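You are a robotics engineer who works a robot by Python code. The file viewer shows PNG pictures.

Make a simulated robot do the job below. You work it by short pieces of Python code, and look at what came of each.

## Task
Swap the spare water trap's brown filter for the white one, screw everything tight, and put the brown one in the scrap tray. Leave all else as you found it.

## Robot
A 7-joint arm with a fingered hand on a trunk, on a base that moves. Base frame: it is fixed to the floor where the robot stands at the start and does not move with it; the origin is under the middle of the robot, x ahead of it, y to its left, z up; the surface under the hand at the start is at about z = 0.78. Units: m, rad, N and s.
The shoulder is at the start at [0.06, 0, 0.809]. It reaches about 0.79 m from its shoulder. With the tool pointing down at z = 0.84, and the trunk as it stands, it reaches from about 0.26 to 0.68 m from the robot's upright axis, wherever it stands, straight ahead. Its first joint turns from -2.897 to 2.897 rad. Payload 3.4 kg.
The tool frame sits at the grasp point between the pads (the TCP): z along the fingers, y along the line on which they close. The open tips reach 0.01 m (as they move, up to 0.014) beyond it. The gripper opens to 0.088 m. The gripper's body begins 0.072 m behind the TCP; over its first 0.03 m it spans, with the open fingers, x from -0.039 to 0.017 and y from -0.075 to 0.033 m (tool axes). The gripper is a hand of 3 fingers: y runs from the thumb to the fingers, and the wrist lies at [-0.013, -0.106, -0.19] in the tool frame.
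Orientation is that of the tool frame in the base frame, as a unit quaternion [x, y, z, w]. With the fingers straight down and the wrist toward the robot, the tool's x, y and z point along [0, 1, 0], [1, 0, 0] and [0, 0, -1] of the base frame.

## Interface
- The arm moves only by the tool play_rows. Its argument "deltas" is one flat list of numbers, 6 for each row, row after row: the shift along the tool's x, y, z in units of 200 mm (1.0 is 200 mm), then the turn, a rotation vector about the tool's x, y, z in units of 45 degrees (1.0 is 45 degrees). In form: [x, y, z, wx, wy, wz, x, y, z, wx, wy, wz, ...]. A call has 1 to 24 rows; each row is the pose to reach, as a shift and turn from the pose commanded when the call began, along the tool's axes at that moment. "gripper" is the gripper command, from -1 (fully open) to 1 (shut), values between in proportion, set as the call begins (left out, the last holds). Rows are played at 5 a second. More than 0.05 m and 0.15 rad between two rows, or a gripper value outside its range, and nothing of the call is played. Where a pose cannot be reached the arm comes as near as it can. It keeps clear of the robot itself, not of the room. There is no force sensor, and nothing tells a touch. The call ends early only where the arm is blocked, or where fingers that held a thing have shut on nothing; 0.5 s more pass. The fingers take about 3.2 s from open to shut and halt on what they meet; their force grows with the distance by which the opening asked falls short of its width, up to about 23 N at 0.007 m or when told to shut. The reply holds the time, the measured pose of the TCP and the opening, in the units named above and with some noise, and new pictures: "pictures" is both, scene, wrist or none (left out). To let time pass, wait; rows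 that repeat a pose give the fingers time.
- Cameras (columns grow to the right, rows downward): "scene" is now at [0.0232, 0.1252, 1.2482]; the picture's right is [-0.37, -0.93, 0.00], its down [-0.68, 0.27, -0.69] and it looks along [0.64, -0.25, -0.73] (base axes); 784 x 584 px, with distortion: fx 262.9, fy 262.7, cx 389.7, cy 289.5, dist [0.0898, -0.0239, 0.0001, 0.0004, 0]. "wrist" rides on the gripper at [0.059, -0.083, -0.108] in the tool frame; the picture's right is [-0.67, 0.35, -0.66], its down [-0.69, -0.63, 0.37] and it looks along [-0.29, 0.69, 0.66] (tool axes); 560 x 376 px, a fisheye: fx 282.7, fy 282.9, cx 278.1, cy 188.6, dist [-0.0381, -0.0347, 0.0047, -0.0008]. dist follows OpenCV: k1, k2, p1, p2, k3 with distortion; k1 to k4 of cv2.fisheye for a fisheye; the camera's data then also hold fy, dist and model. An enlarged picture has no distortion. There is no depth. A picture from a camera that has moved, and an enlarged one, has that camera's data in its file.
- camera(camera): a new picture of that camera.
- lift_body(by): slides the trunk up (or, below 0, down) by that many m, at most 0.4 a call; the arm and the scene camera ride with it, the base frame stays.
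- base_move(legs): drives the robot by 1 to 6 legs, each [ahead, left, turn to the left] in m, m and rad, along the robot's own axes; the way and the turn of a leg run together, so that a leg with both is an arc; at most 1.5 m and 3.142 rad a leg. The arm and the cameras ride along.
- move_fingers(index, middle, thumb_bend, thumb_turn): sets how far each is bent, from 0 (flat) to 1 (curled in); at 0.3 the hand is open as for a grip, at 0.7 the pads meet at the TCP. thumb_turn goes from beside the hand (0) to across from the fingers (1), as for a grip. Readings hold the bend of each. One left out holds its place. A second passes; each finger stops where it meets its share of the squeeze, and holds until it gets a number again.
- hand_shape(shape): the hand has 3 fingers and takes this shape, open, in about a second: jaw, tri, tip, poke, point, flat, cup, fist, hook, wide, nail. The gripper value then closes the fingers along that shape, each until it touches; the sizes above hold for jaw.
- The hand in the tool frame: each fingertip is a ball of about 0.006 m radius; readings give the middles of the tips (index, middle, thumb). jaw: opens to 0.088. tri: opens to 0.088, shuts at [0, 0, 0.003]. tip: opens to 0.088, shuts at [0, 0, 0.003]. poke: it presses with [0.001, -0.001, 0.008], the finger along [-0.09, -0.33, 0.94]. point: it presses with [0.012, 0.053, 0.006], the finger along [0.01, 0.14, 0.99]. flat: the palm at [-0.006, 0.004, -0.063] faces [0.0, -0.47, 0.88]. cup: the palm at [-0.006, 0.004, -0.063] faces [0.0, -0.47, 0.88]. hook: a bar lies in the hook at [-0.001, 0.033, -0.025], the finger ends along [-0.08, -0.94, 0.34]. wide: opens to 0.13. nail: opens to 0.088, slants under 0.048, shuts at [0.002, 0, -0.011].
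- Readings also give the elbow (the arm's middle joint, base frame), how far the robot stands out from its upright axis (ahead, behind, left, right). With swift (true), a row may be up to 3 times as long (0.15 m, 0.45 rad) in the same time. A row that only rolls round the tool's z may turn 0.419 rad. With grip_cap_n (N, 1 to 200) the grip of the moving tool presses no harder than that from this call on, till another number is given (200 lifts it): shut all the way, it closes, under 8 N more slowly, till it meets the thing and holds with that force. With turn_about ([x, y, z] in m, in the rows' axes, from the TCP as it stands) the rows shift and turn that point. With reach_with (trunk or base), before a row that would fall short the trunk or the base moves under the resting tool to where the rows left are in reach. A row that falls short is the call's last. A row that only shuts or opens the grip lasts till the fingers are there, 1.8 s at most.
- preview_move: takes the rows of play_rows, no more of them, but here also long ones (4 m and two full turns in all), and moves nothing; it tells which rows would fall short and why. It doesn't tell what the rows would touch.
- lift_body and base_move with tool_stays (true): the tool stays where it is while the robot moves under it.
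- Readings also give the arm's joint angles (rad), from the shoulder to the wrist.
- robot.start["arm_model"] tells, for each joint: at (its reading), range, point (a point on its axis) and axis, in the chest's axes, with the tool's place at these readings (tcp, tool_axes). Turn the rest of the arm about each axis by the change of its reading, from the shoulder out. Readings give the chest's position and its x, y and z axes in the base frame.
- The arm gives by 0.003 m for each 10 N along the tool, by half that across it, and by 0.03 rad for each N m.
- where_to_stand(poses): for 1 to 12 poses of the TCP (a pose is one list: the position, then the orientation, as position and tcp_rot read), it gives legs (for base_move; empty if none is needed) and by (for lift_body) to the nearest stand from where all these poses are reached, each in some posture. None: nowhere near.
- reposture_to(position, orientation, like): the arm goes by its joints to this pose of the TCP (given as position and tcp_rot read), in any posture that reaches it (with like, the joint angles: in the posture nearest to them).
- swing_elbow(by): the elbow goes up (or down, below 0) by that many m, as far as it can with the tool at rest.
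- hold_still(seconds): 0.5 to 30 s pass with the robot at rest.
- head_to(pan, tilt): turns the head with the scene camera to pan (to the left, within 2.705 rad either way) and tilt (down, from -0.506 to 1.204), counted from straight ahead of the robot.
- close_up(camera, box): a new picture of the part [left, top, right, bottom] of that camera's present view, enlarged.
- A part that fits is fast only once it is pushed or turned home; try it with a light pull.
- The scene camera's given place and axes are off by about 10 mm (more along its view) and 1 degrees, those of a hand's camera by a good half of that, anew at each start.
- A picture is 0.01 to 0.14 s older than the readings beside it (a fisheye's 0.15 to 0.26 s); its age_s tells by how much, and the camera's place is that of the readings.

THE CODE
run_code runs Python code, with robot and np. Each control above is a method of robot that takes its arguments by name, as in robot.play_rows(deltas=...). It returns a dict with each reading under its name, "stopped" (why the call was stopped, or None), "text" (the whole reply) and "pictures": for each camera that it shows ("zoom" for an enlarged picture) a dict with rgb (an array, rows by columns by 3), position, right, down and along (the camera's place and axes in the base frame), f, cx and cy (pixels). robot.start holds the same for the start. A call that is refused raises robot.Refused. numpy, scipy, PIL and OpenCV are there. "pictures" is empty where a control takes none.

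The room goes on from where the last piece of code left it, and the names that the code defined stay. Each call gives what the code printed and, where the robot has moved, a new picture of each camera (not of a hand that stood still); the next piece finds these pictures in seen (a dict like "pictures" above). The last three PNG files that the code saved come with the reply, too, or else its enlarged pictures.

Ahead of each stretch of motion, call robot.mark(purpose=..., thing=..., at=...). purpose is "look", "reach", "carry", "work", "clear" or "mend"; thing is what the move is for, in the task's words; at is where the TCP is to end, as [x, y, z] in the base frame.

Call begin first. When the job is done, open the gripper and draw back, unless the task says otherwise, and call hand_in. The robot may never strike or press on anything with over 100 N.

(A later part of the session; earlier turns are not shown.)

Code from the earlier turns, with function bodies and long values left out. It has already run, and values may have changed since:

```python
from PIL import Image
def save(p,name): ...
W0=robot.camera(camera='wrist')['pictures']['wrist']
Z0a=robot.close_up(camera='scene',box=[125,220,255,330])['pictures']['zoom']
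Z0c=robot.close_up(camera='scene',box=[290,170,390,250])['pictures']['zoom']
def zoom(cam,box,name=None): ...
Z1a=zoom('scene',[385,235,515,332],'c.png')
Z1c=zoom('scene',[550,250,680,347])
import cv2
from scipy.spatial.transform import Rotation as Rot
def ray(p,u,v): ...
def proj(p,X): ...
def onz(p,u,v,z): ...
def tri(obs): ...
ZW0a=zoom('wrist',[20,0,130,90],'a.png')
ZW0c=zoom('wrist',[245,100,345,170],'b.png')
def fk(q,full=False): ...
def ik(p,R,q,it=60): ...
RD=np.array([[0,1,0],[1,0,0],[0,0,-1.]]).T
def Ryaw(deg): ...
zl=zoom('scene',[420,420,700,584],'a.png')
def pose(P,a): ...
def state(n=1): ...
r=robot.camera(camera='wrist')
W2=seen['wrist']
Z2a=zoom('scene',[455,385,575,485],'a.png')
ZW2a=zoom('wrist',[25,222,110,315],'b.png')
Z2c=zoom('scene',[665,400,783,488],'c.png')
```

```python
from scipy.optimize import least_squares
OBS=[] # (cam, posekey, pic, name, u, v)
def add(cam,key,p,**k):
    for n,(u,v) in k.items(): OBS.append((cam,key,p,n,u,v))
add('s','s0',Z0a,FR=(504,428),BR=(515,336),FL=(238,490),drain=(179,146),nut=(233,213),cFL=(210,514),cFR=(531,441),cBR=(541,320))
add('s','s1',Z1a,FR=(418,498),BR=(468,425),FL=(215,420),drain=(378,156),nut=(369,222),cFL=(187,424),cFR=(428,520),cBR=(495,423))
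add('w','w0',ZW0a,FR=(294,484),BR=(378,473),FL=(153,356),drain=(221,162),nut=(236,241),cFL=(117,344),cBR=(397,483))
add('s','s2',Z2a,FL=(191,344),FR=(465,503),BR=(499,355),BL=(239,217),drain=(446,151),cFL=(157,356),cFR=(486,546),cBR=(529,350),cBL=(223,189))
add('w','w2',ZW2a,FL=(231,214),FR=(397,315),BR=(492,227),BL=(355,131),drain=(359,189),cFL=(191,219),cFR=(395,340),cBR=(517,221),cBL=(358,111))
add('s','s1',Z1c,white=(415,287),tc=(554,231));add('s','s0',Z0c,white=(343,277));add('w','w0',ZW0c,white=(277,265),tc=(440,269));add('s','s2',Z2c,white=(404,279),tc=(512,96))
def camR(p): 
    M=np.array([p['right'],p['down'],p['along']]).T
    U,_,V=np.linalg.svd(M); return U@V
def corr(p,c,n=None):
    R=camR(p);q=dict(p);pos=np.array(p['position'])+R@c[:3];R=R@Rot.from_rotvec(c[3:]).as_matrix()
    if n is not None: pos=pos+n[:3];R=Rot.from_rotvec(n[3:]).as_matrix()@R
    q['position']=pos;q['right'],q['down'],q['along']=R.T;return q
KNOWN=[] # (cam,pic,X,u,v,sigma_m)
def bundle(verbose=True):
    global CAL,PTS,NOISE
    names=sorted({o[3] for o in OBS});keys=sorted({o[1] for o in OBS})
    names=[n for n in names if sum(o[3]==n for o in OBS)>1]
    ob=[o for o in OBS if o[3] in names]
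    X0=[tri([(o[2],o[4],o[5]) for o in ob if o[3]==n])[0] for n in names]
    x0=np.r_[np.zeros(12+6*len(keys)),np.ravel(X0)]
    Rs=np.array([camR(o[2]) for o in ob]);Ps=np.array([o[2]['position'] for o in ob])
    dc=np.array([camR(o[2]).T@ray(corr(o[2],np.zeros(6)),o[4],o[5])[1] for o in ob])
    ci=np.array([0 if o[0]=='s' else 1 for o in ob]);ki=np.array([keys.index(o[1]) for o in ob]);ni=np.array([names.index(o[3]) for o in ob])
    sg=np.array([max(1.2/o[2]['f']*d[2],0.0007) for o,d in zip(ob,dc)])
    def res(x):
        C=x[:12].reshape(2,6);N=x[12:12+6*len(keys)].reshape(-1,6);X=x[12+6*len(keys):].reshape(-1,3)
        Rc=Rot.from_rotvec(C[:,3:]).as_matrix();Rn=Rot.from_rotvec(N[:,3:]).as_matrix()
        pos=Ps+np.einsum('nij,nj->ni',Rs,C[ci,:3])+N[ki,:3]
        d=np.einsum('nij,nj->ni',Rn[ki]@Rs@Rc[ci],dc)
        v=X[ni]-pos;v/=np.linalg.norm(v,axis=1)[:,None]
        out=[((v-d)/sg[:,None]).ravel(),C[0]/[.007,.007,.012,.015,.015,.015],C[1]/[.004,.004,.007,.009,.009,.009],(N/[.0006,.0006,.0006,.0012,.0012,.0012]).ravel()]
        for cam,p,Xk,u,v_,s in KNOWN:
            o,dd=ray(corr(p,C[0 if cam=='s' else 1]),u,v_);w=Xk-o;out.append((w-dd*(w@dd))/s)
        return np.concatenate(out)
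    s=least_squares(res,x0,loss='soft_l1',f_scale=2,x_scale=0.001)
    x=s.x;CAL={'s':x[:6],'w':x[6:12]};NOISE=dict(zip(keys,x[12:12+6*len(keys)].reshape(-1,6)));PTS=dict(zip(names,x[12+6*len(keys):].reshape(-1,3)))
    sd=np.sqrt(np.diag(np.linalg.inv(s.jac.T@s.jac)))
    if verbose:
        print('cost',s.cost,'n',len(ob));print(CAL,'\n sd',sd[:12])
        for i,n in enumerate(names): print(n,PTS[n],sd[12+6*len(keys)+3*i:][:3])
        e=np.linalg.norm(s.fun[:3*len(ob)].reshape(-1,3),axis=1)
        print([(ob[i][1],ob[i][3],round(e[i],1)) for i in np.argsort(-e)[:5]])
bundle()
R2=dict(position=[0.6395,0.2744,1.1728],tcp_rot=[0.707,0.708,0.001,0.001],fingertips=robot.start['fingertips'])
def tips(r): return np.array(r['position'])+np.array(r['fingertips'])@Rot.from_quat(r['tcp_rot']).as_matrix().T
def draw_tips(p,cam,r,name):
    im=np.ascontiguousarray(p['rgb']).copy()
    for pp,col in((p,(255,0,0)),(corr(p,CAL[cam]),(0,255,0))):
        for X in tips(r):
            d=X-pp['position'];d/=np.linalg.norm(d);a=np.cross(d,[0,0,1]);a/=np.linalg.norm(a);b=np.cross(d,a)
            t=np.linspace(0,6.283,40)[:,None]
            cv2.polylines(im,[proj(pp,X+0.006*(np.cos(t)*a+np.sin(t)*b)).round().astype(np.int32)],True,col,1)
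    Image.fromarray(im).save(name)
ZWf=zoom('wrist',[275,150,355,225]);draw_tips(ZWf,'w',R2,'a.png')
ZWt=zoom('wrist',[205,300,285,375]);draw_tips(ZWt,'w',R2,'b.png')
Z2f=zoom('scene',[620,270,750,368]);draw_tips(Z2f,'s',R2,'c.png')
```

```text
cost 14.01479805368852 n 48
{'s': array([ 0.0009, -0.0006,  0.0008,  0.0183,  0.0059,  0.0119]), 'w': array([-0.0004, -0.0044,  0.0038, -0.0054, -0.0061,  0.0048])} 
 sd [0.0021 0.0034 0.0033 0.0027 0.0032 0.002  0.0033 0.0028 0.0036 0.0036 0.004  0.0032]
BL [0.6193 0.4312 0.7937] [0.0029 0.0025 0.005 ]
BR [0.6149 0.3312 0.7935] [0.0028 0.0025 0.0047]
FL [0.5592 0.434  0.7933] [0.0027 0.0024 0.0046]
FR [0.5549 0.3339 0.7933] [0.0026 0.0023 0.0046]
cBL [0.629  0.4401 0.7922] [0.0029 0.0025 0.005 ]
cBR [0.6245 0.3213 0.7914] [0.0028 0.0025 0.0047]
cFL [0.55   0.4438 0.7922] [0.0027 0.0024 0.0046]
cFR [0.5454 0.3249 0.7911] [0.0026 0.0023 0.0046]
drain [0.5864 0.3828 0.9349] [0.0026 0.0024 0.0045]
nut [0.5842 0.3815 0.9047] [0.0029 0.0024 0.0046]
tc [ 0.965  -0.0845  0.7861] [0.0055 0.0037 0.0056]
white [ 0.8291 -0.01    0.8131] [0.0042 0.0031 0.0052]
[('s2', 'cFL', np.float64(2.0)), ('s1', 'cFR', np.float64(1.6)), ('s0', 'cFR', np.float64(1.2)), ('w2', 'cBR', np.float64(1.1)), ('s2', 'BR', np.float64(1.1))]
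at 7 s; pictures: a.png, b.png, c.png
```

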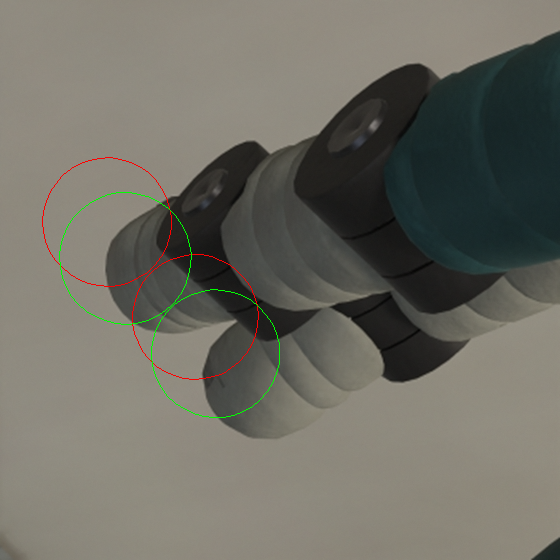

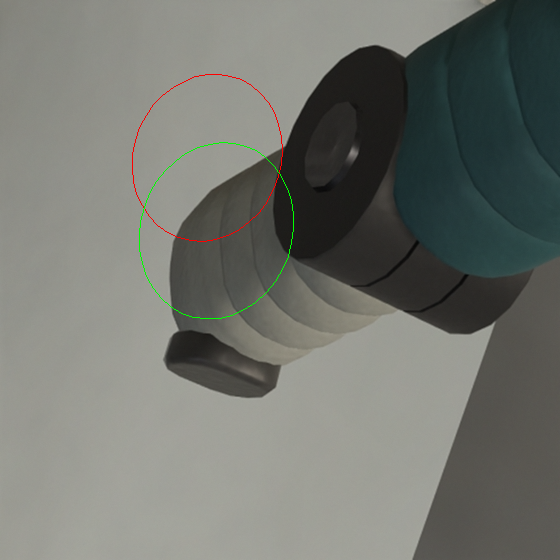

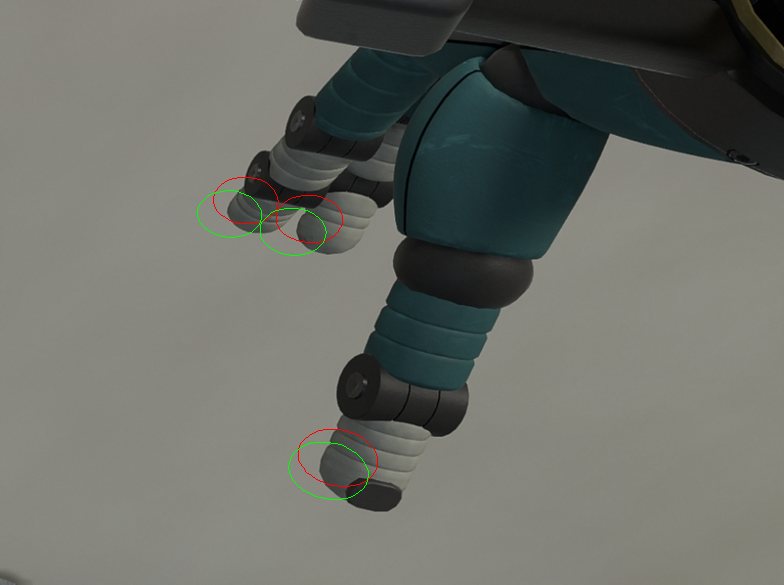

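```python
tp=tips(R2)
KNOWN=[('w',ZWf,tp[0],170,268,.001),('w',ZWf,tp[1],267,374,.001),('w',ZWt,tp[2],250,275,.001),('s',Z2f,tp[0],259,211,.0015),('s',Z2f,tp[1],329,229,.0015),('s',Z2f,tp[2],358,472,.0015)]
bundle()
ctr=np.mean([PTS[n] for n in('FL','FR','BL','BR')],0);print(ctr)
def C(p,cam,key=None): return corr(p,CAL[cam],NOISE.get(key))
def rings(p,c,rz,name=None,im=None,sc=2,crop=None):
    im=cv2.resize(np.ascontiguousarray(p['rgb']),None,fx=sc,fy=sc,interpolation=cv2.INTER_CUBIC)
    t=np.linspace(0,2*np.pi,60)
    for r_,z in rz:
        P=np.c_[c[0]+r_*np.cos(t),c[1]+r_*np.sin(t),z+0*t]
        for u,v in (proj(p,P)+0.5)*sc-0.5: cv2.circle(im,(int(round(u)),int(round(v))),1,(0,255,0),-1)
    if crop: im=im[crop[1]*sc:crop[3]*sc,crop[0]*sc:crop[2]*sc]
    if name: Image.fromarray(im).save(name)
    return im
def axis_z(p,c,u,v):
    o,d=ray(p,u,v);t=((c[:2]-o[:2])@d[:2])/(d[:2]@d[:2]);X=o+t*d;return round(float(np.linalg.norm(X[:2]-c[:2])),4),round(float(X[2]),4)
p=C(Z1a,'s','s1')
for n,uv in dict(ringL=(292,318),ringR=(420,326),bowlL=(303,280),bowlR=(422,285),bowlL2=(314,205),bowlR2=(431,210),flL=(324,242),flR=(407,248),nutL=(338,221),nutR=(399,225),filL=(333,290),filR=(391,292),drainbot=(376,178)).items(): print(n,axis_z(p,PTS['drain'],*uv))
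zt=PTS['drain'][2]
rings(p,PTS['drain'],[(0.0043,zt),(0.0235,zt-0.025),(0.027,zt-0.083),(0.027,zt-0.094)],'a.png',crop=(200,120,560,480),sc=3)
rings(C(Z2a,'s','s2'),PTS['drain'],[(0.0043,zt),(0.0235,zt-0.025),(0.027,zt-0.083),(0.027,zt-0.094)],'b.png',crop=(200,90,560,450),sc=3)
```

```text
cost 16.40035505765867 n 48
{'s': array([0.0008, 0.0005, 0.005 , 0.0168, 0.002 , 0.0105]), 'w': array([-0.0038, -0.0056,  0.0076, -0.0036, -0.0092,  0.0033])} 
 sd [0.0017 0.0014 0.0013 0.0026 0.0024 0.0015 0.0008 0.0009 0.0016 0.0032 0.0034 0.0025]
BL [0.6203 0.4345 0.7892] [0.0022 0.0012 0.0026]
BR [0.6163 0.3344 0.789 ] [0.0019 0.0011 0.0019]
FL [0.5602 0.4371 0.789 ] [0.0019 0.0011 0.0019]
FR [0.5562 0.3369 0.7888] [0.0018 0.0011 0.0018]
cBL [0.63   0.4434 0.7877] [0.0022 0.0012 0.0027]
cBR [0.6259 0.3246 0.7869] [0.0019 0.0012 0.0019]
cFL [0.5509 0.4468 0.7879] [0.0019 0.0011 0.0019]
cFR [0.5467 0.3278 0.7867] [0.0018 0.0011 0.0019]
drain [0.5878 0.3858 0.9306] [0.0016 0.001  0.0016]
nut [0.5856 0.3845 0.9003] [0.002  0.0013 0.0018]
tc [ 0.9687 -0.0806  0.7803] [0.0043 0.0024 0.003 ]
white [ 0.8323 -0.0065  0.8076] [0.0031 0.0017 0.0024]
[('s2', 'cFL', np.float64(2.0)), ('s1', 'cFR', np.float64(1.7)), ('s0', 'cFR', np.float64(1.3)), ('s1', 'FL', np.float64(1.1)), ('w2', 'cBR', np.float64(1.1))]
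[0.5883 0.3857 0.789 ]
ringL (0.0273, 0.8449)
ringR (0.0282, 0.8498)
bowlL (0.0244, 0.8657)
bowlR (0.0261, 0.8711)
bowlL2 (0.0234, 0.9044)
bowlR2 (0.0247, 0.9087)
flL (0.0174, 0.8863)
flR (0.0175, 0.8884)
nutL (0.0126, 0.8975)
nutR (0.0128, 0.8992)
filL (0.011, 0.862)
filR (0.0137, 0.8649)
drainbot (0.0006, 0.9203)
at 7 s; pictures: a.png, b.png
```

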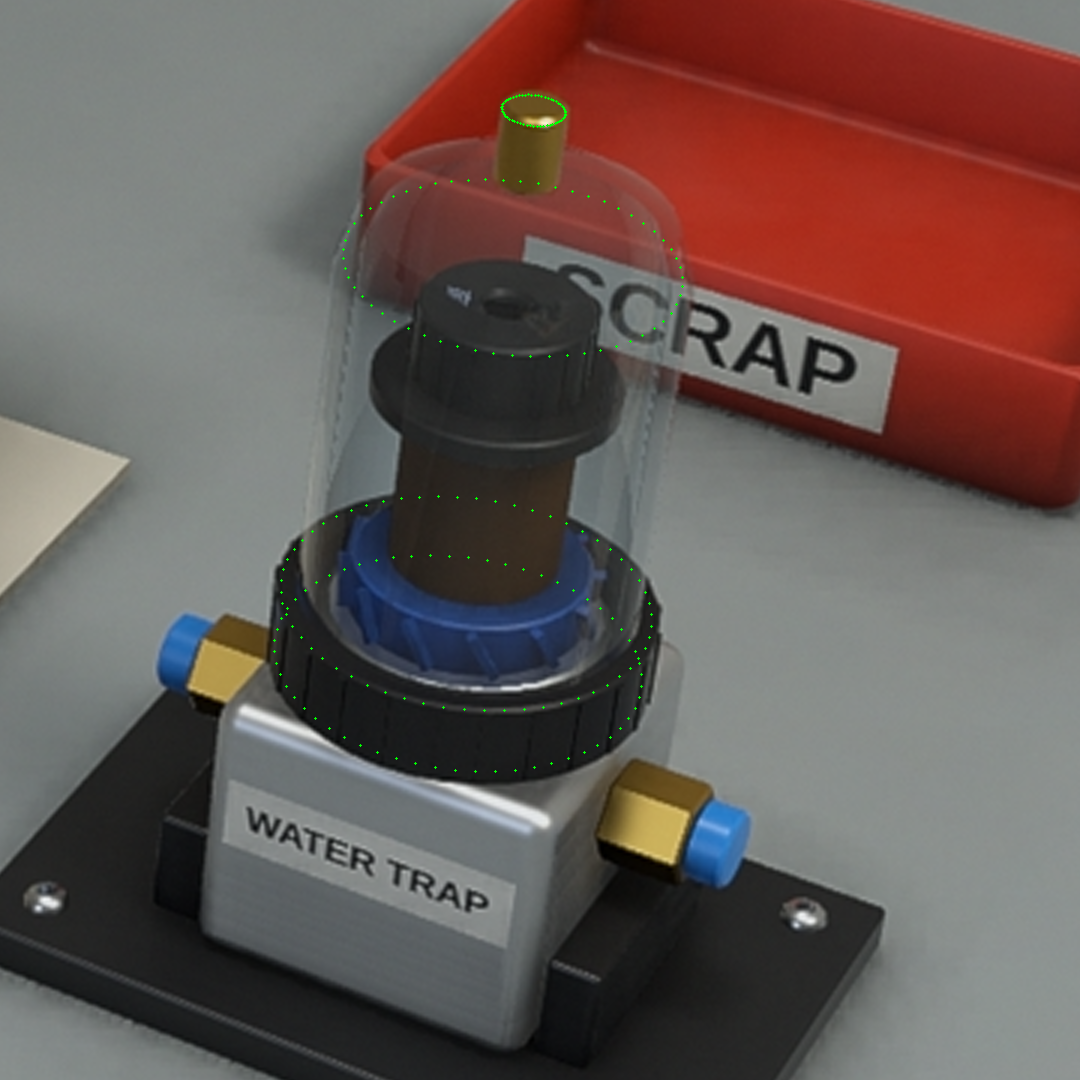

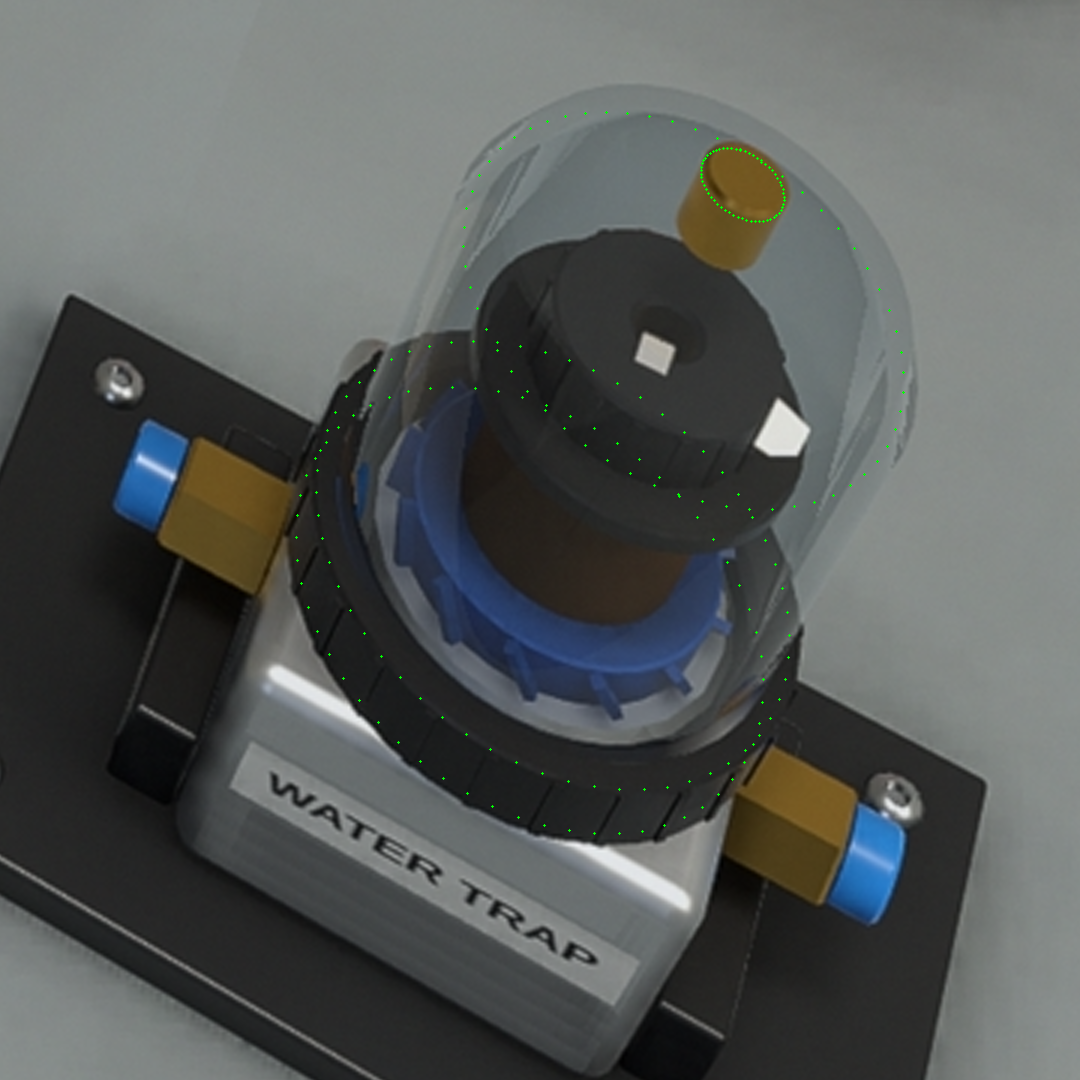

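```python
from scipy.spatial.transform import Slerp
CMD=[np.array(R2['position']),Rot.from_quat(R2['tcp_rot']).as_matrix()]
LAST=None;LOG=[]
def G(w): return float(np.clip(1-2*w/0.088,-1,1))
def yaw_of(R):
    M=R@RD.T; a=np.degrees(np.arctan2(M[1,0]-M[0,1],M[0,0]+M[1,1])); return a+360 if a<-100 else a
def to_rows(poses):
    out=[]
    for P,R in poses:
        out+=list(CMD[1].T@(np.array(P)-CMD[0])/0.2)+list(Rot.from_matrix(CMD[1].T@R).as_rotvec()/(np.pi/4))
    return [float(x) for x in out]
def report(r):
    R=Rot.from_quat(r['tcp_rot']).as_matrix()
    print('t',r['clock'],'stop',r['stopped'],'pos',np.array(r['position']),'err mm',((np.array(r['position'])-CMD[0])*1000).round(1),'yaw %.1f'%yaw_of(R),'roterr deg',np.degrees(Rot.from_matrix(R@CMD[1].T).as_rotvec()).round(2),'w',r['width'])
    print('   q',r['joint angles'],'tips',r['fingertips'],'chest',r['chest position'])
def play(poses,quiet=False,**kw):
    global LAST
    r=robot.play_rows(deltas=to_rows(poses),**kw)
    CMD[0]=np.array(poses[-1][0],float);CMD[1]=poses[-1][1].copy();LAST=r;LOG.append((r,CMD[0].copy(),CMD[1].copy()))
    if not quiet or r['stopped']: report(r)
    if r['stopped']: print(r['text'])
    return r
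def path(wps,v=0.035,w=0.13,n=None,ease=True,start=None):
    # wps: list of (P,R); evenly paced with eased ends
    pts=[start or (CMD[0],CMD[1])]+[(np.array(P,float),R) for P,R in wps]
    L=[max(np.linalg.norm(b[0]-a[0])/v,Rot.from_matrix(a[1].T@b[1]).magnitude()/w,1e-6) for a,b in zip(pts,pts[1:])]
    S=np.r_[0,np.cumsum(L)]
    n=n or max(1,int(np.ceil(S[-1]+(1 if ease else 0)-1e-6)))
    st=np.ones(n)
    if ease and n>=3: st[0]=st[-1]=0.5
    s=np.cumsum(st)/st.sum()*S[-1];s=np.minimum(s,S[-1])
    sl=Slerp(S,Rot.from_matrix([p[1] for p in pts]));PP=np.array([p[0] for p in pts])
    return [(np.array([np.interp(x,S,PP[:,i]) for i in range(3)]),sl(x).as_matrix()) for x in s]
def preview(poses): print(robot.preview_move(deltas=to_rows(poses))['text'])
AXP=np.array([0.588,0.3858])
def at(z,xy=None): 
    xy=AXP if xy is None else xy
    return np.array([xy[0],xy[1],z])
ps=path([(at(1.0),Ryaw(0)),(at(0.955),Ryaw(0))])
preview(ps+[(at(0.893),Ryaw(a)) for a in range(0,181,15)])
robot.mark(purpose='reach',thing="water trap's bowl",at=list(at(0.893)))
r=play(ps,gripper=G(0.074),pictures='both')
```

```text
every row is in reach
fingertips at the last pose, as now bent (base frame): [[0.54, 0.38, 0.891], [0.539, 0.394, 0.89], [0.639, 0.385, 0.892]]
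t 10.1 stop None pos [0.5886 0.3846 0.9558] err mm [ 0.6 -1.2  0.8] yaw 0.1 roterr deg [ 0.   -0.16  0.08] w 0.0732
   q [-0.03, -0.211, 0.403, 2.217, -0.353, 0.555, 0.696] tips [[0.005, 0.0427, 0.0031], [-0.0091, 0.0427, 0.0033], [0.0005, -0.0441, 0.0019]] chest [0.1757, 0.2473, 0.9881]
at 10 s; pictures: scene, wrist
```

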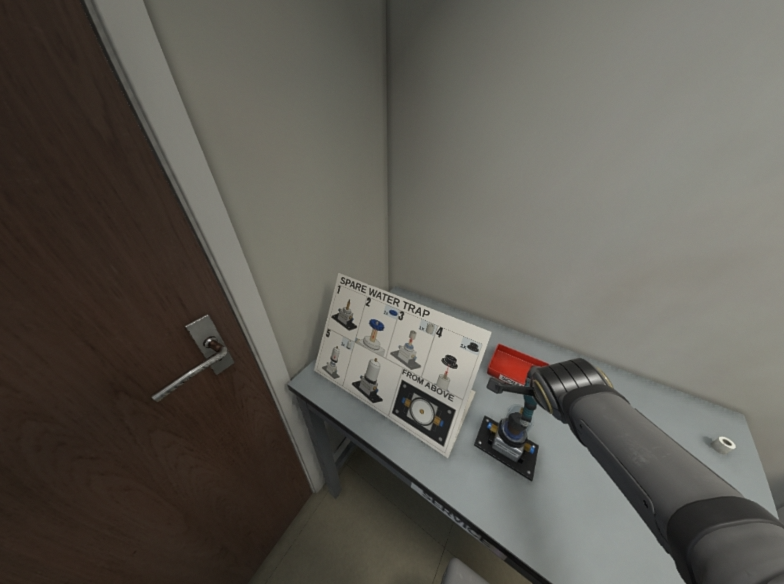

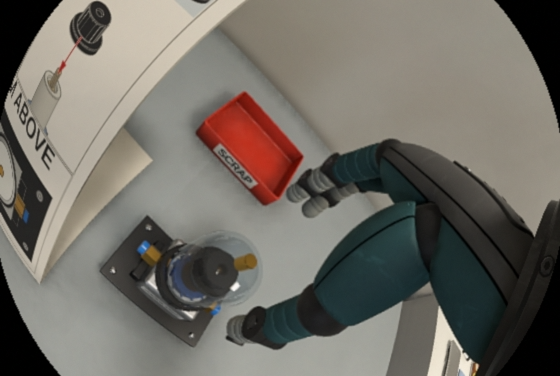

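```python
ZW3=zoom('wrist',[95,205,275,355],'a.png');R3=LAST
Z3=zoom('scene',[455,360,585,485],'b.png')
```

```text
at 10 s; pictures: a.png, b.png
```

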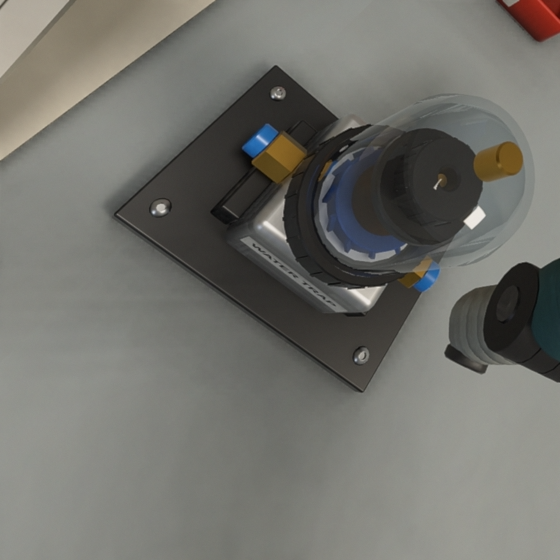

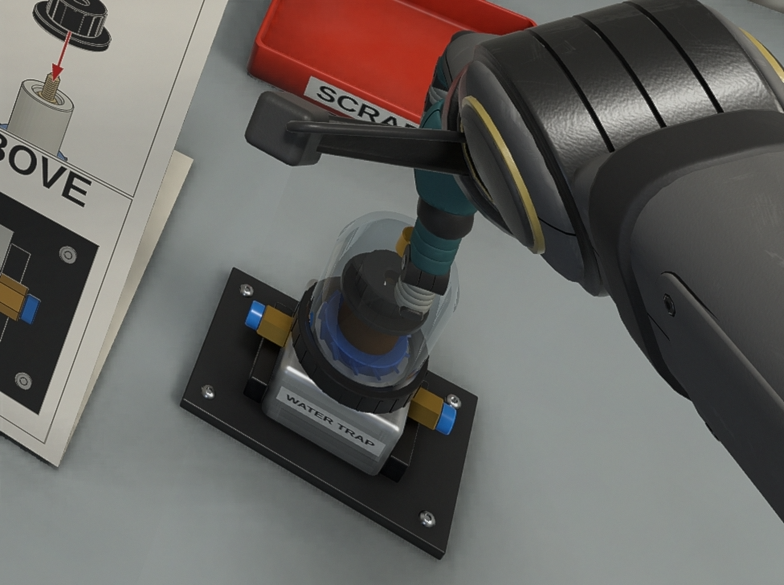

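```python
add('w','w3',ZW3,FL=(160,207),FR=(361,355),BL=(278,93),drain=(509,159),cFL=(115,213),cFR=(363,390),cBL=(276,65))
bundle()
ctr=np.mean([PTS[n] for n in('FL','FR','BL','BR')],0);print(ctr,NOISE['w3'])
```

```text
cost 17.49681749416735 n 55
{'s': array([0.0004, 0.0008, 0.0051, 0.0174, 0.0026, 0.0105]), 'w': array([-0.0039, -0.0055,  0.0079, -0.0035, -0.0083,  0.0036])} 
 sd [0.0016 0.0013 0.0013 0.0024 0.0021 0.0015 0.0007 0.0008 0.0016 0.0027 0.0029 0.002 ]
BL [0.6211 0.4347 0.7885] [0.0017 0.001  0.0025]
BR [0.6171 0.3345 0.7883] [0.0015 0.001  0.0017]
FL [0.561  0.4374 0.7883] [0.0015 0.001  0.0017]
FR [0.557  0.3371 0.788 ] [0.0014 0.001  0.0016]
cBL [0.631  0.4437 0.787 ] [0.0018 0.001  0.0025]
cBR [0.6268 0.3247 0.7863] [0.0016 0.0011 0.0017]
cFL [0.552  0.4472 0.787 ] [0.0015 0.001  0.0017]
cFR [0.5475 0.328  0.7859] [0.0014 0.001  0.0016]
drain [0.5884 0.3859 0.9302] [0.0013 0.0009 0.0014]
nut [0.5863 0.3847 0.8998] [0.0018 0.0012 0.0017]
tc [ 0.9699 -0.0812  0.7798] [0.0039 0.0022 0.0029]
white [ 0.8333 -0.0069  0.8072] [0.0028 0.0015 0.0023]
[('s2', 'cFL', np.float64(2.2)), ('s1', 'cFR', np.float64(1.7)), ('s0', 'cFR', np.float64(1.3)), ('s1', 'FL', np.float64(1.1)), ('w2', 'cBR', np.float64(1.1))]
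[0.5891 0.3859 0.7883] [-0.0001 -0.0003  0.0001 -0.0005  0.0002  0.0001]
at 10 s; pictures: none, as the robot has not moved
```

```python
AXP=np.array([0.5887,0.3859])
CMD[0]=CMD[0]+np.array([0.0004,-0.0008,0.0004])
r=play(path([(at(0.892),Ryaw(0))],v=0.02))
r=play([(at(0.892),Ryaw(0))],gripper=1.0,pictures='both')
print(r['text'])
```

```text
t 11.6 stop None pos [0.589  0.3862 0.8925] err mm [0.3 0.3 0.5] yaw 0.0 roterr deg [ 0.   -0.16  0.  ] w 0.0732
   q [0.063, -0.086, 0.52, 2.323, -0.67, 0.382, 1.031] tips [[0.005, 0.0427, 0.0031], [-0.0091, 0.0427, 0.0033], [0.0005, -0.0441, 0.0019]] chest [0.1757, 0.2474, 0.9881]
t 13.8 stop None pos [0.5888 0.3863 0.8924] err mm [0.1 0.4 0.4] yaw 0.2 roterr deg [-0.08 -0.08  0.16] w 0.0379
   q [0.061, -0.086, 0.518, 2.323, -0.668, 0.38, 1.028] tips [[0.0049, 0.0271, 0.0026], [-0.01, 0.0263, 0.0025], [-0.0005, -0.0289, 0.0036]] chest [0.1756, 0.2474, 0.9881]
clock: 13.8
position: [0.5888, 0.3863, 0.8924]
tcp_rot: [0.706, 0.708, 0.0, 0.001]
width: 0.0379
shape: jaw
bend: [0.51, 0.52, 0.55, 1.0]
fingertips: [[0.0049, 0.0271, 0.0026], [-0.01, 0.0263, 0.0025], [-0.0005, -0.0289, 0.0036]]
joint angles: [0.061, -0.086, 0.518, 2.323, -0.668, 0.38, 1.028]
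elbow: [0.2441, 0.2638, 1.2494]
joints allow a turn about the tool's z of: [3.142, 0.0]
trunk travel left (down, up): [-0.461, 0.129]
robot x, y, heading: [0.1771, 0.2441, 0.002]
stands out: [0.468, 0.277, 0.276, 0.276]
chest position: [0.1756, 0.2474, 0.9881]
chest axes: [[1.0, -0.0008, 0.0006], [0.0008, 1.0, -0.0008], [-0.0006, 0.0008, 1.0]]
head pan, tilt: [0.55, 0.648]
at 14 s; pictures: scene, wrist
```

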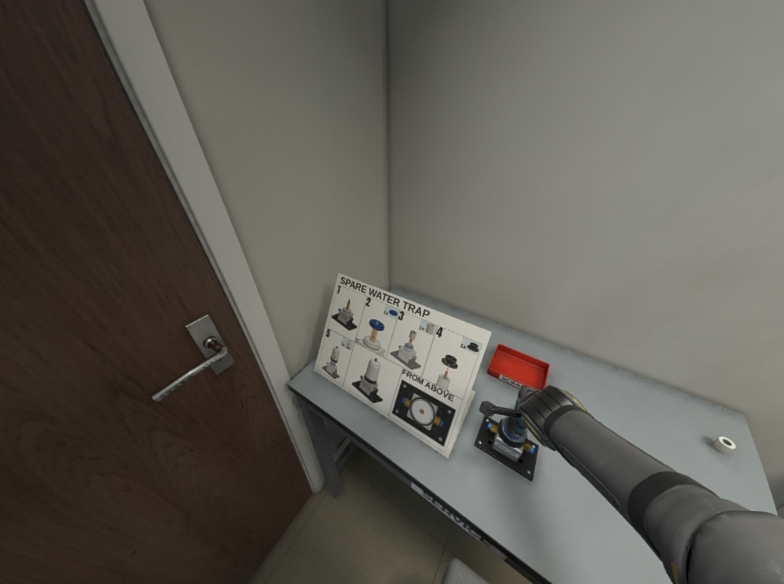

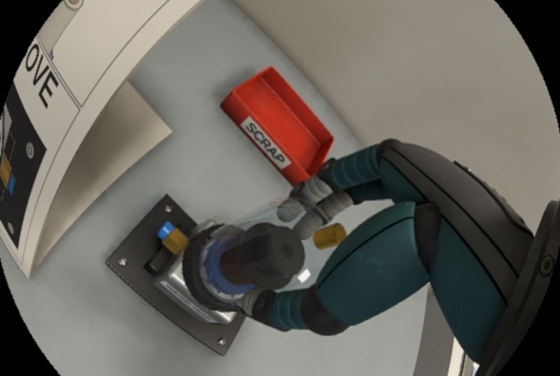

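```python
BOX=[478,400,552,470]
def circ(r):
    t=np.array(r['fingertips'])[:,:2];A=2*(t[1:]-t[0]);b=(t[1:]**2).sum(1)-(t[0]**2).sum();c=np.linalg.solve(A,b);return c,np.linalg.norm(t[0]-c)
print(circ(LAST))
B0=zoom('scene',BOX,'a.png');WB0=zoom('wrist',[100,185,350,360]);R4=LAST
def turn(a0,a1,z0,z1,n=None,xy=None,step=8.2):
    n=n or int(np.ceil(abs(a1-a0)/step))+1
    st=np.ones(n)
    if n>=3: st[0]=st[-1]=0.5
    s=np.cumsum(st)/st.sum()
    return [(at(z0+(z1-z0)*x,xy),Ryaw(a0+(a1-a0)*x)) for x in s]
robot.mark(purpose='work',thing="water trap's bowl: unscrew",at=list(at(0.893)))
r=play(turn(0,180,0.892,0.893),pictures='both');print(circ(r));print(r['text'])
B1=zoom('scene',BOX,'b.png');WB1=zoom('wrist',[100,185,350,360]);R5=LAST
Image.fromarray(np.hstack([WB0['rgb'],WB1['rgb']])).save('c.png')
```

```text
(array([-0.0011, -0.0006]), np.float64(0.028322825128488636))
t 19.1 stop None pos [0.5902 0.3874 0.894 ] err mm [1.5 1.5 1. ] yaw 180.0 roterr deg [-0.16  0.    0.  ] w 0.0377
   q [-0.272, 0.656, 0.073, 1.321, 0.164, 1.78, -2.815] tips [[0.0049, 0.0271, 0.0026], [-0.0092, 0.0258, 0.0028], [0.0003, -0.0278, 0.002]] chest [0.1748, 0.2482, 0.9891]
(array([ 0.0003, -0.0002]), np.float64(0.02764244787904465))
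clock: 19.1
position: [0.5902, 0.3874, 0.894]
tcp_rot: [-0.707, 0.707, -0.001, -0.001]
width: 0.0377
shape: jaw
bend: [0.51, 0.52, 0.55, 1.0]
fingertips: [[0.0049, 0.0271, 0.0026], [-0.0092, 0.0258, 0.0028], [0.0003, -0.0278, 0.002]]
joint angles: [-0.272, 0.656, 0.073, 1.321, 0.164, 1.78, -2.815]
elbow: [0.4124, 0.298, 1.1755]
joints allow a turn about the tool's z of: [2.443, -0.873]
trunk travel left (down, up): [-0.461, 0.129]
robot x, y, heading: [0.1771, 0.2441, 0.002]
stands out: [0.576, 0.277, 0.276, 0.276]
chest position: [0.1748, 0.2482, 0.9891]
chest axes: [[1.0, -0.0008, 0.0005], [0.0008, 1.0, -0.0014], [-0.0005, 0.0014, 1.0]]
head pan, tilt: [0.55, 0.648]
at 19 s; pictures: scene, wrist, a.png, b.png, c.png
```

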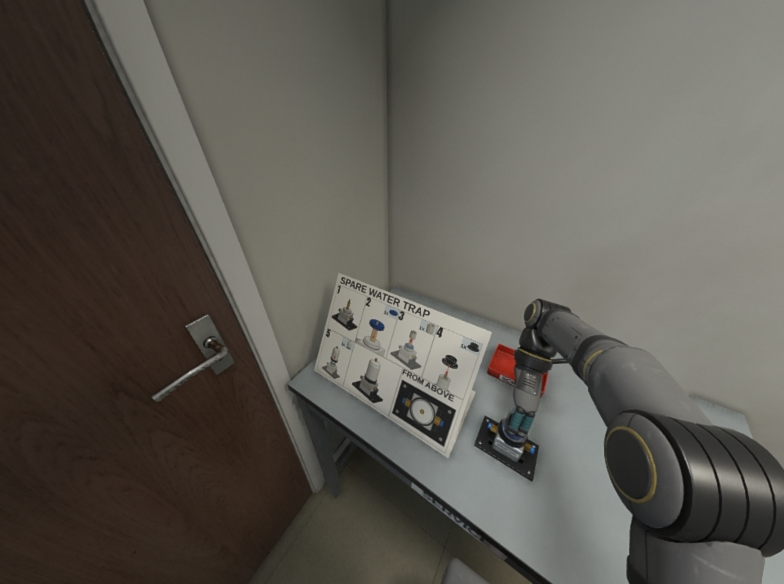

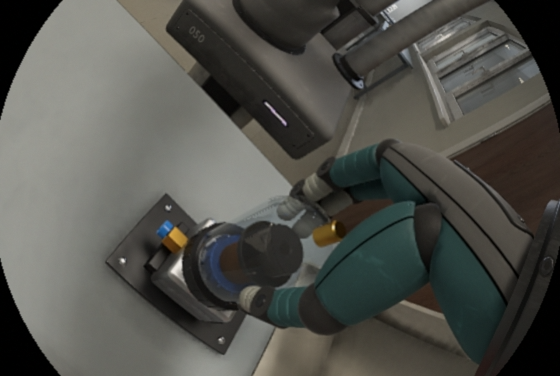

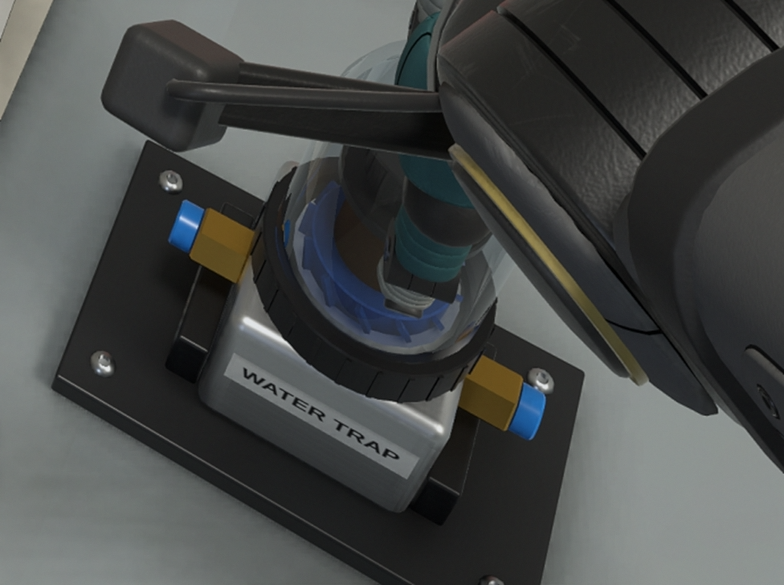

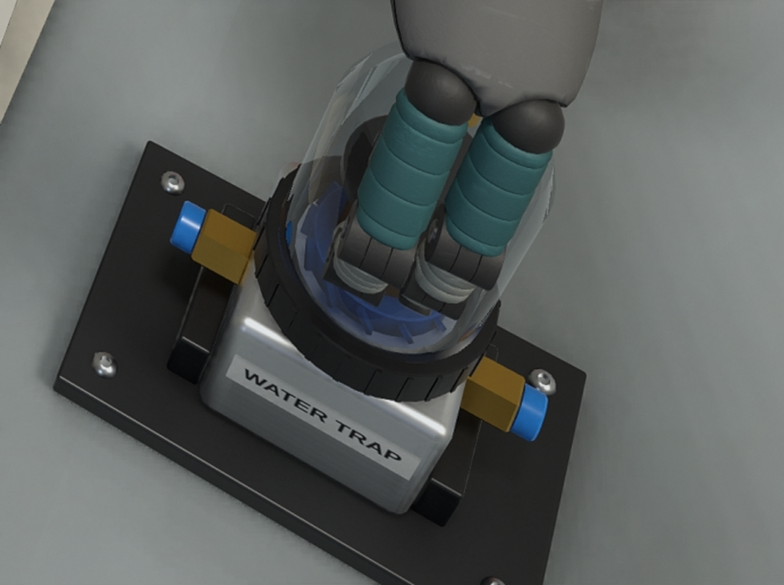

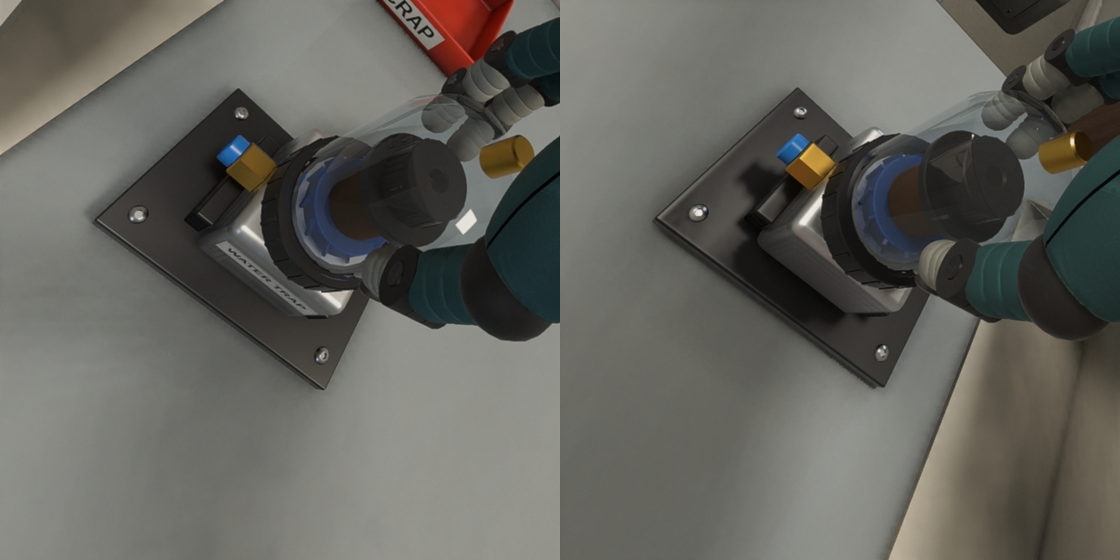

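```python
add('w','w4',WB0,FL=(138,214),FR=(322,356),BL=(241,113),cFL=(94,220),cFR=(324,390),cBL=(238,88))
add('w','w5',WB1,BR=(138,213),BL=(321,353),FR=(240,112),cBR=(94,219),cBL=(323,387),cFR=(237,87))
bundle()
ctr=np.mean([PTS[n] for n in('FL','FR','BL','BR')],0);print(ctr,NOISE['w4'],NOISE['w5'])
def align(A,B,box):
    a=cv2.cvtColor(A,cv2.COLOR_RGB2GRAY).astype(np.float32);b=cv2.cvtColor(B,cv2.COLOR_RGB2GRAY).astype(np.float32)
    m=np.zeros(a.shape,np.uint8)
    for x0,y0,x1,y1 in box: m[y0:y1,x0:x1]=255
    cc,W=cv2.findTransformECC(a,b,np.eye(2,3,dtype=np.float32),cv2.MOTION_TRANSLATION,(3,100,1e-5),m,5)
    return cv2.warpAffine(B,W,(a.shape[1],a.shape[0]),flags=cv2.INTER_CUBIC|cv2.WARP_INVERSE_MAP),W[:,2]
MB=[(40,165,245,420),(245,420,480,540)]
def gam(a,g=0.55): return (255*(np.asarray(a)/255.)**g).astype(np.uint8)
def cmp(A,B,name,crop=(230,150,530,440)):
    b,sh=align(A['rgb'],B['rgb'],MB);print('shift',sh);x0,y0,x1,y1=crop
    a=gam(A['rgb'][y0:y1,x0:x1]);b=gam(b[y0:y1,x0:x1])
    d=np.dstack([a.mean(2),b.mean(2),b.mean(2)]).astype(np.uint8)
    Image.fromarray(cv2.resize(np.hstack([a,b,d]),None,fx=2,fy=2,interpolation=cv2.INTER_CUBIC)).save(name)
cmp(B0,B1,'a.png')
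print('px per mm up',proj(C(B0,'s'),[0.561,0.386,0.849])-proj(C(B0,'s'),[0.561,0.386,0.848]))
a=gam(WB0['rgb'][110:330,190:410]);b=gam(WB1['rgb'][110:330,190:410])
Image.fromarray(cv2.resize(np.hstack([a,b]),None,fx=3.5,fy=3.5,interpolation=cv2.INTER_CUBIC)).save('b.png')
print('px per mm up',proj(C(WB0,'w'),[0.568,0.404,0.849])-proj(C(WB0,'w'),[0.568,0.404,0.848]))
```

```text
cost 20.57933259408796 n 67
{'s': array([0.0014, 0.0003, 0.0054, 0.0155, 0.0019, 0.0106]), 'w': array([-0.0035, -0.0054,  0.0084, -0.0051, -0.0098,  0.0021])} 
 sd [0.0014 0.0013 0.001  0.0022 0.0019 0.0014 0.0007 0.0007 0.0008 0.0023 0.0025 0.0017]
BL [0.6202 0.4339 0.788 ] [0.0006 0.0005 0.0012]
BR [0.6163 0.3339 0.788 ] [0.0006 0.0005 0.0011]
FL [0.5601 0.4366 0.7881] [0.0006 0.0005 0.0011]
FR [0.5561 0.3364 0.7879] [0.0005 0.0005 0.001 ]
cBL [0.63   0.443  0.7865] [0.0006 0.0005 0.0012]
cBR [0.6258 0.324  0.7861] [0.0006 0.0005 0.0011]
cFL [0.5509 0.4464 0.7869] [0.0006 0.0005 0.0011]
cFR [0.5464 0.3272 0.7861] [0.0005 0.0005 0.001 ]
drain [0.5879 0.3852 0.9298] [0.0006 0.0004 0.0009]
nut [0.5857 0.384  0.8994] [0.0013 0.0008 0.0012]
tc [ 0.9688 -0.0812  0.779 ] [0.0035 0.0016 0.0026]
white [ 0.8325 -0.0071  0.8064] [0.0024 0.001  0.002 ]
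[('s2', 'cFL', np.float64(2.1)), ('s1', 'cFR', np.float64(1.8)), ('s0', 'cFR', np.float64(1.4)), ('s1', 'FL', np.float64(1.2)), ('s0', 'cFL', np.float64(1.1))]
[0.5882 0.3852 0.788 ] [ 0.0006 -0.0001  0.0001 -0.0001 -0.0005  0.0001] [ 0.0001  0.0003 -0.0001  0.0002 -0.0001 -0.0002]
shift [1.6575 0.9741]
px per mm up [[ 1.0279 -1.9281]]
px per mm up [[ 1.3148 -0.4466]]
at 19 s; pictures: a.png, b.png
```

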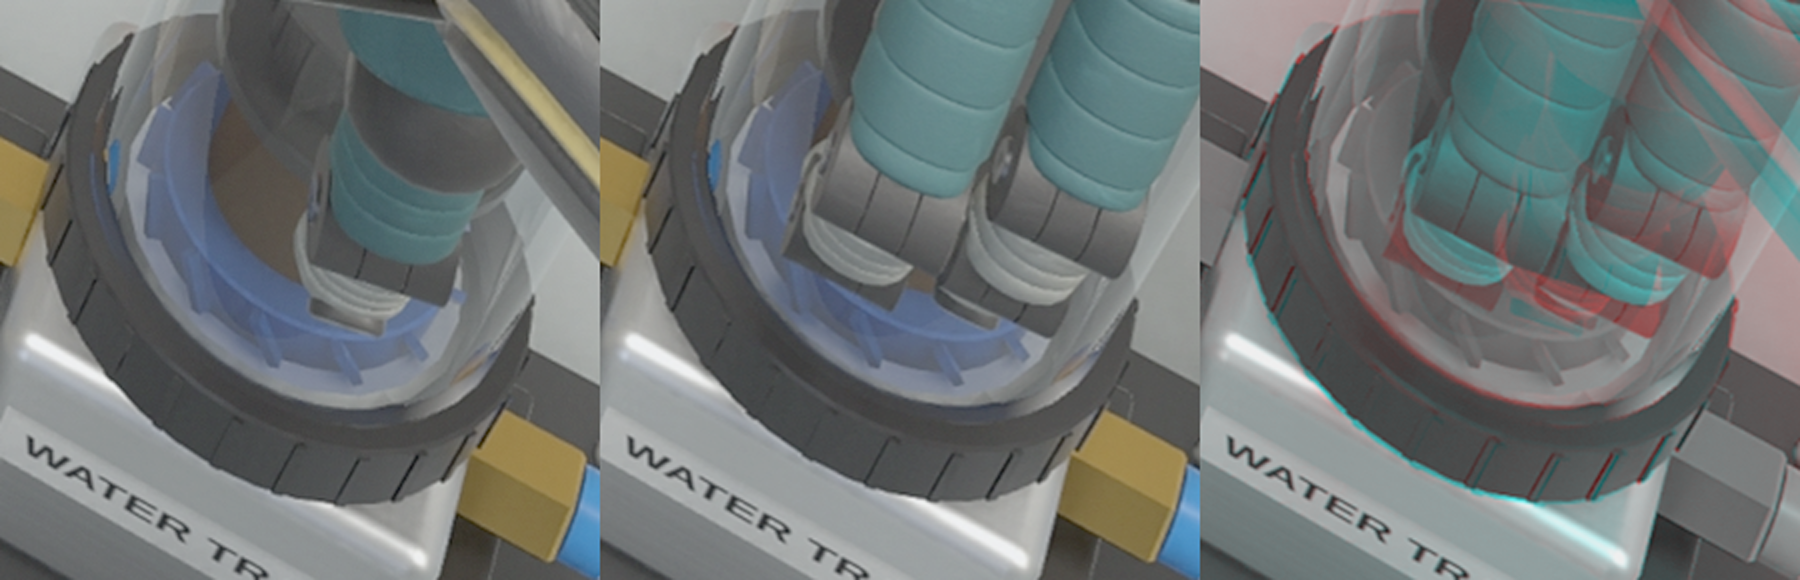

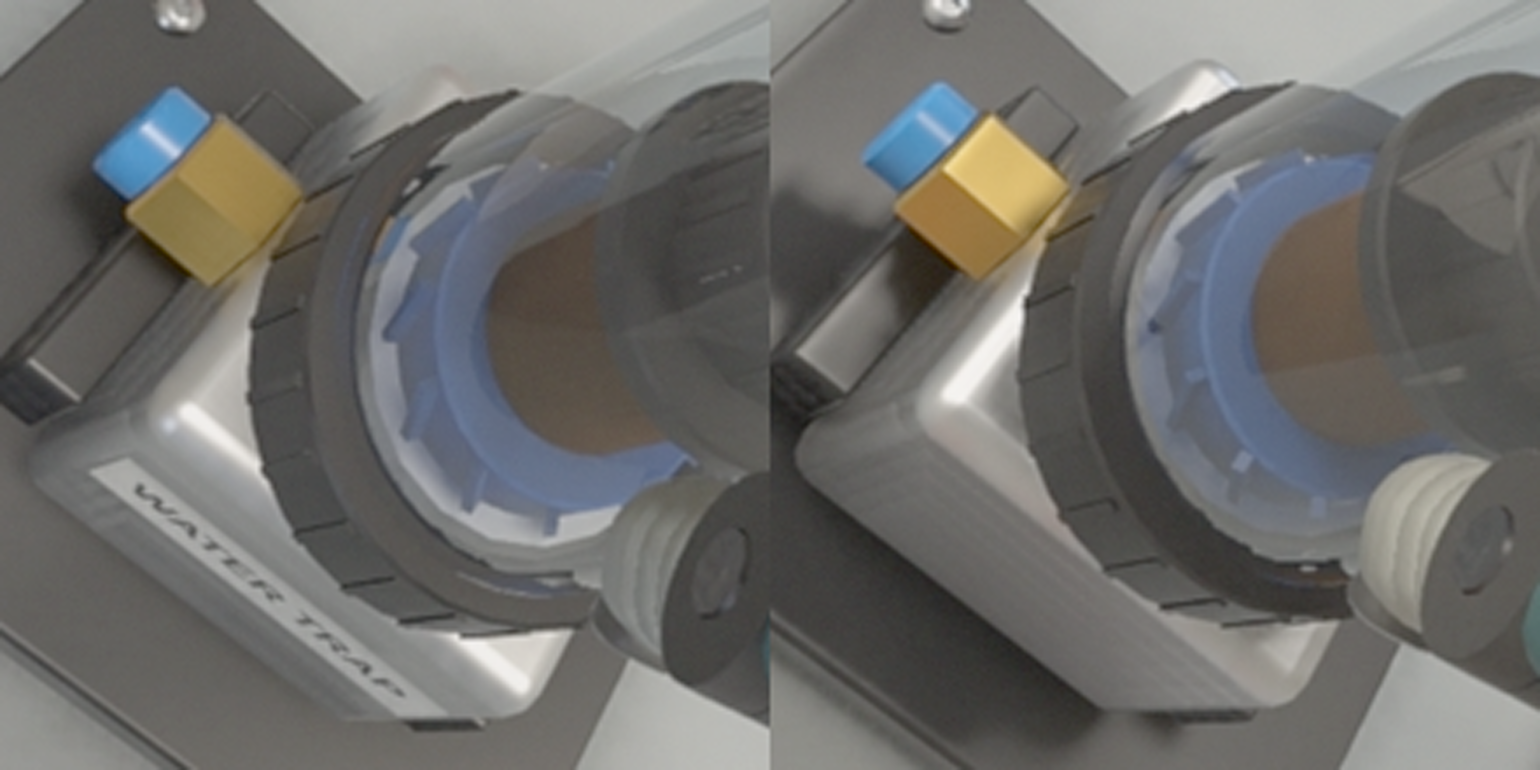

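```python
for r,p in [(robot.start,W0),(R2,W2),(R2,ZW2a),(R3,R3['pictures']['wrist']),(R3,ZW3),(R4,R4['pictures']['wrist']),(R4,WB0),(R5,R5['pictures']['wrist']),(R5,WB1),(R5,robot.camera(camera='wrist')['pictures']['wrist'])]:
    R=Rot.from_quat(r['tcp_rot']).as_matrix()
    print(R.T@(p['position']-r['position']),Rot.from_matrix(R.T@camR(p)).as_rotvec(),p['position'])
for r in (R3,R4,R5):
    p,R=fk(np.array(r['joint angles']));A=np.array(r['chest axes']).T;print(A@p+r['chest position'],r['position'],p)
```

```text
[ 0.0572 -0.0834 -0.1097] [-0.7294  0.8142  2.2849] [0.3811 0.0853 1.1017]
[ 0.0573 -0.0812 -0.1084] [-0.7282  0.8159  2.2833] [0.5579 0.3316 1.281 ]
[ 0.0573 -0.0812 -0.1084] [-0.7282  0.8159  2.2833] [0.5579 0.3316 1.281 ]
[ 0.0585 -0.0819 -0.1076] [-0.7258  0.815   2.2863] [0.5063 0.443  1.0632]
[ 0.0585 -0.0819 -0.1076] [-0.7258  0.815   2.2863] [0.5063 0.443  1.0632]
[ 0.0565 -0.0831 -0.1078] [-0.7264  0.8167  2.2852] [0.5054 0.4427 1.    ]
[ 0.0565 -0.0831 -0.1078] [-0.7264  0.8167  2.2852] [0.5054 0.4427 1.    ]
[ 0.0595 -0.081  -0.1073] [-0.7287  0.8193  2.2795] [0.6712 0.3282 1.0015]
[ 0.0595 -0.081  -0.1073] [-0.7287  0.8193  2.2795] [0.6712 0.3282 1.0015]
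[ 0.0595 -0.081  -0.1073] [-0.7287  0.8193  2.2795] [0.6712 0.3282 1.0015]
[0.5899 0.3853 0.9555] [0.5886, 0.3846, 0.9558] [ 0.4141  0.1384 -0.0327]
[0.5901 0.3853 0.8927] [0.5888, 0.3863, 0.8924] [ 0.4144  0.1383 -0.0955]
[0.589  0.3877 0.8945] [0.5902, 0.3874, 0.894] [ 0.414   0.14   -0.0946]
at 19 s; pictures: none, as the robot has not moved
```

```python
def hold(): return [(CMD[0].copy(),CMD[1].copy())]
def grip(g,**k): return play(hold(),gripper=g,**k)
def roll(a0,a1,step=17,**k):
    ps=turn(a0,a1,CMD[0][2],CMD[0][2],xy=CMD[0][:2].copy(),step=step);return play(ps,**k)
grip(G(0.068))
roll(180,0)
r=grip(1.0);print(circ(r))
r=play(turn(0,180,0.893,0.8955),pictures='both');print(circ(r))
B2=zoom('scene',BOX);WB2=zoom('wrist',[100,185,350,360],'b.png');R6=LAST
cmp(B1,B2,'a.png')
```

```text
t 20.7 stop None pos [0.5888 0.385  0.8934] err mm [ 0.1 -0.9  0.4] yaw 179.8 roterr deg [-0.08  0.08 -0.16] w 0.0679
   q [-0.271, 0.656, 0.073, 1.321, 0.164, 1.78, -2.815] tips [[0.0049, 0.0387, 0.0026], [-0.009, 0.0405, 0.0035], [0.0003, -0.0407, 0.0016]] chest [0.1753, 0.2477, 0.9891]
t 23.8 stop None pos [0.5885 0.3849 0.8932] err mm [-0.2 -1.   0.2] yaw -0.3 roterr deg [ 0.08  0.41 -0.32] w 0.068
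   q [0.073, -0.084, 0.529, 2.314, -0.639, 0.391, 1.002] tips [[0.0049, 0.0387, 0.0026], [-0.009, 0.0405, 0.0035], [0.0003, -0.0407, 0.0016]] chest [0.1755, 0.2476, 0.9873]
t 25.7 stop None pos [0.5887 0.3848 0.8931] err mm [ 0.  -1.1  0.1] yaw -0.2 roterr deg [ 0.08  0.57 -0.16] w 0.0379
   q [0.073, -0.084, 0.527, 2.314, -0.637, 0.389, 1.0] tips [[0.0042, 0.0258, 0.003], [-0.0095, 0.0252, 0.0035], [0.0006, -0.0298, 0.0037]] chest [0.1756, 0.2475, 0.9873]
(array([-0.0015, -0.0018]), np.float64(0.028124995646416427))
t 30.8 stop None pos [0.588  0.3864 0.8934] err mm [-0.7  0.5 -2.1] yaw 179.9 roterr deg [ 0.16  0.32 -0.08] w 0.0368
   q [-0.293, 0.654, 0.037, 1.323, 0.182, 1.787, -2.834] tips [[0.0049, 0.0269, 0.0039], [-0.009, 0.0257, 0.0043], [-0.0012, -0.0296, 0.0018]] chest [0.1751, 0.249, 0.9871]
(array([ 0.0003, -0.0012]), np.float64(0.02845565808606275))
shift [-0.8986 -0.8613]
at 31 s; pictures: scene, wrist, b.png, a.png
```

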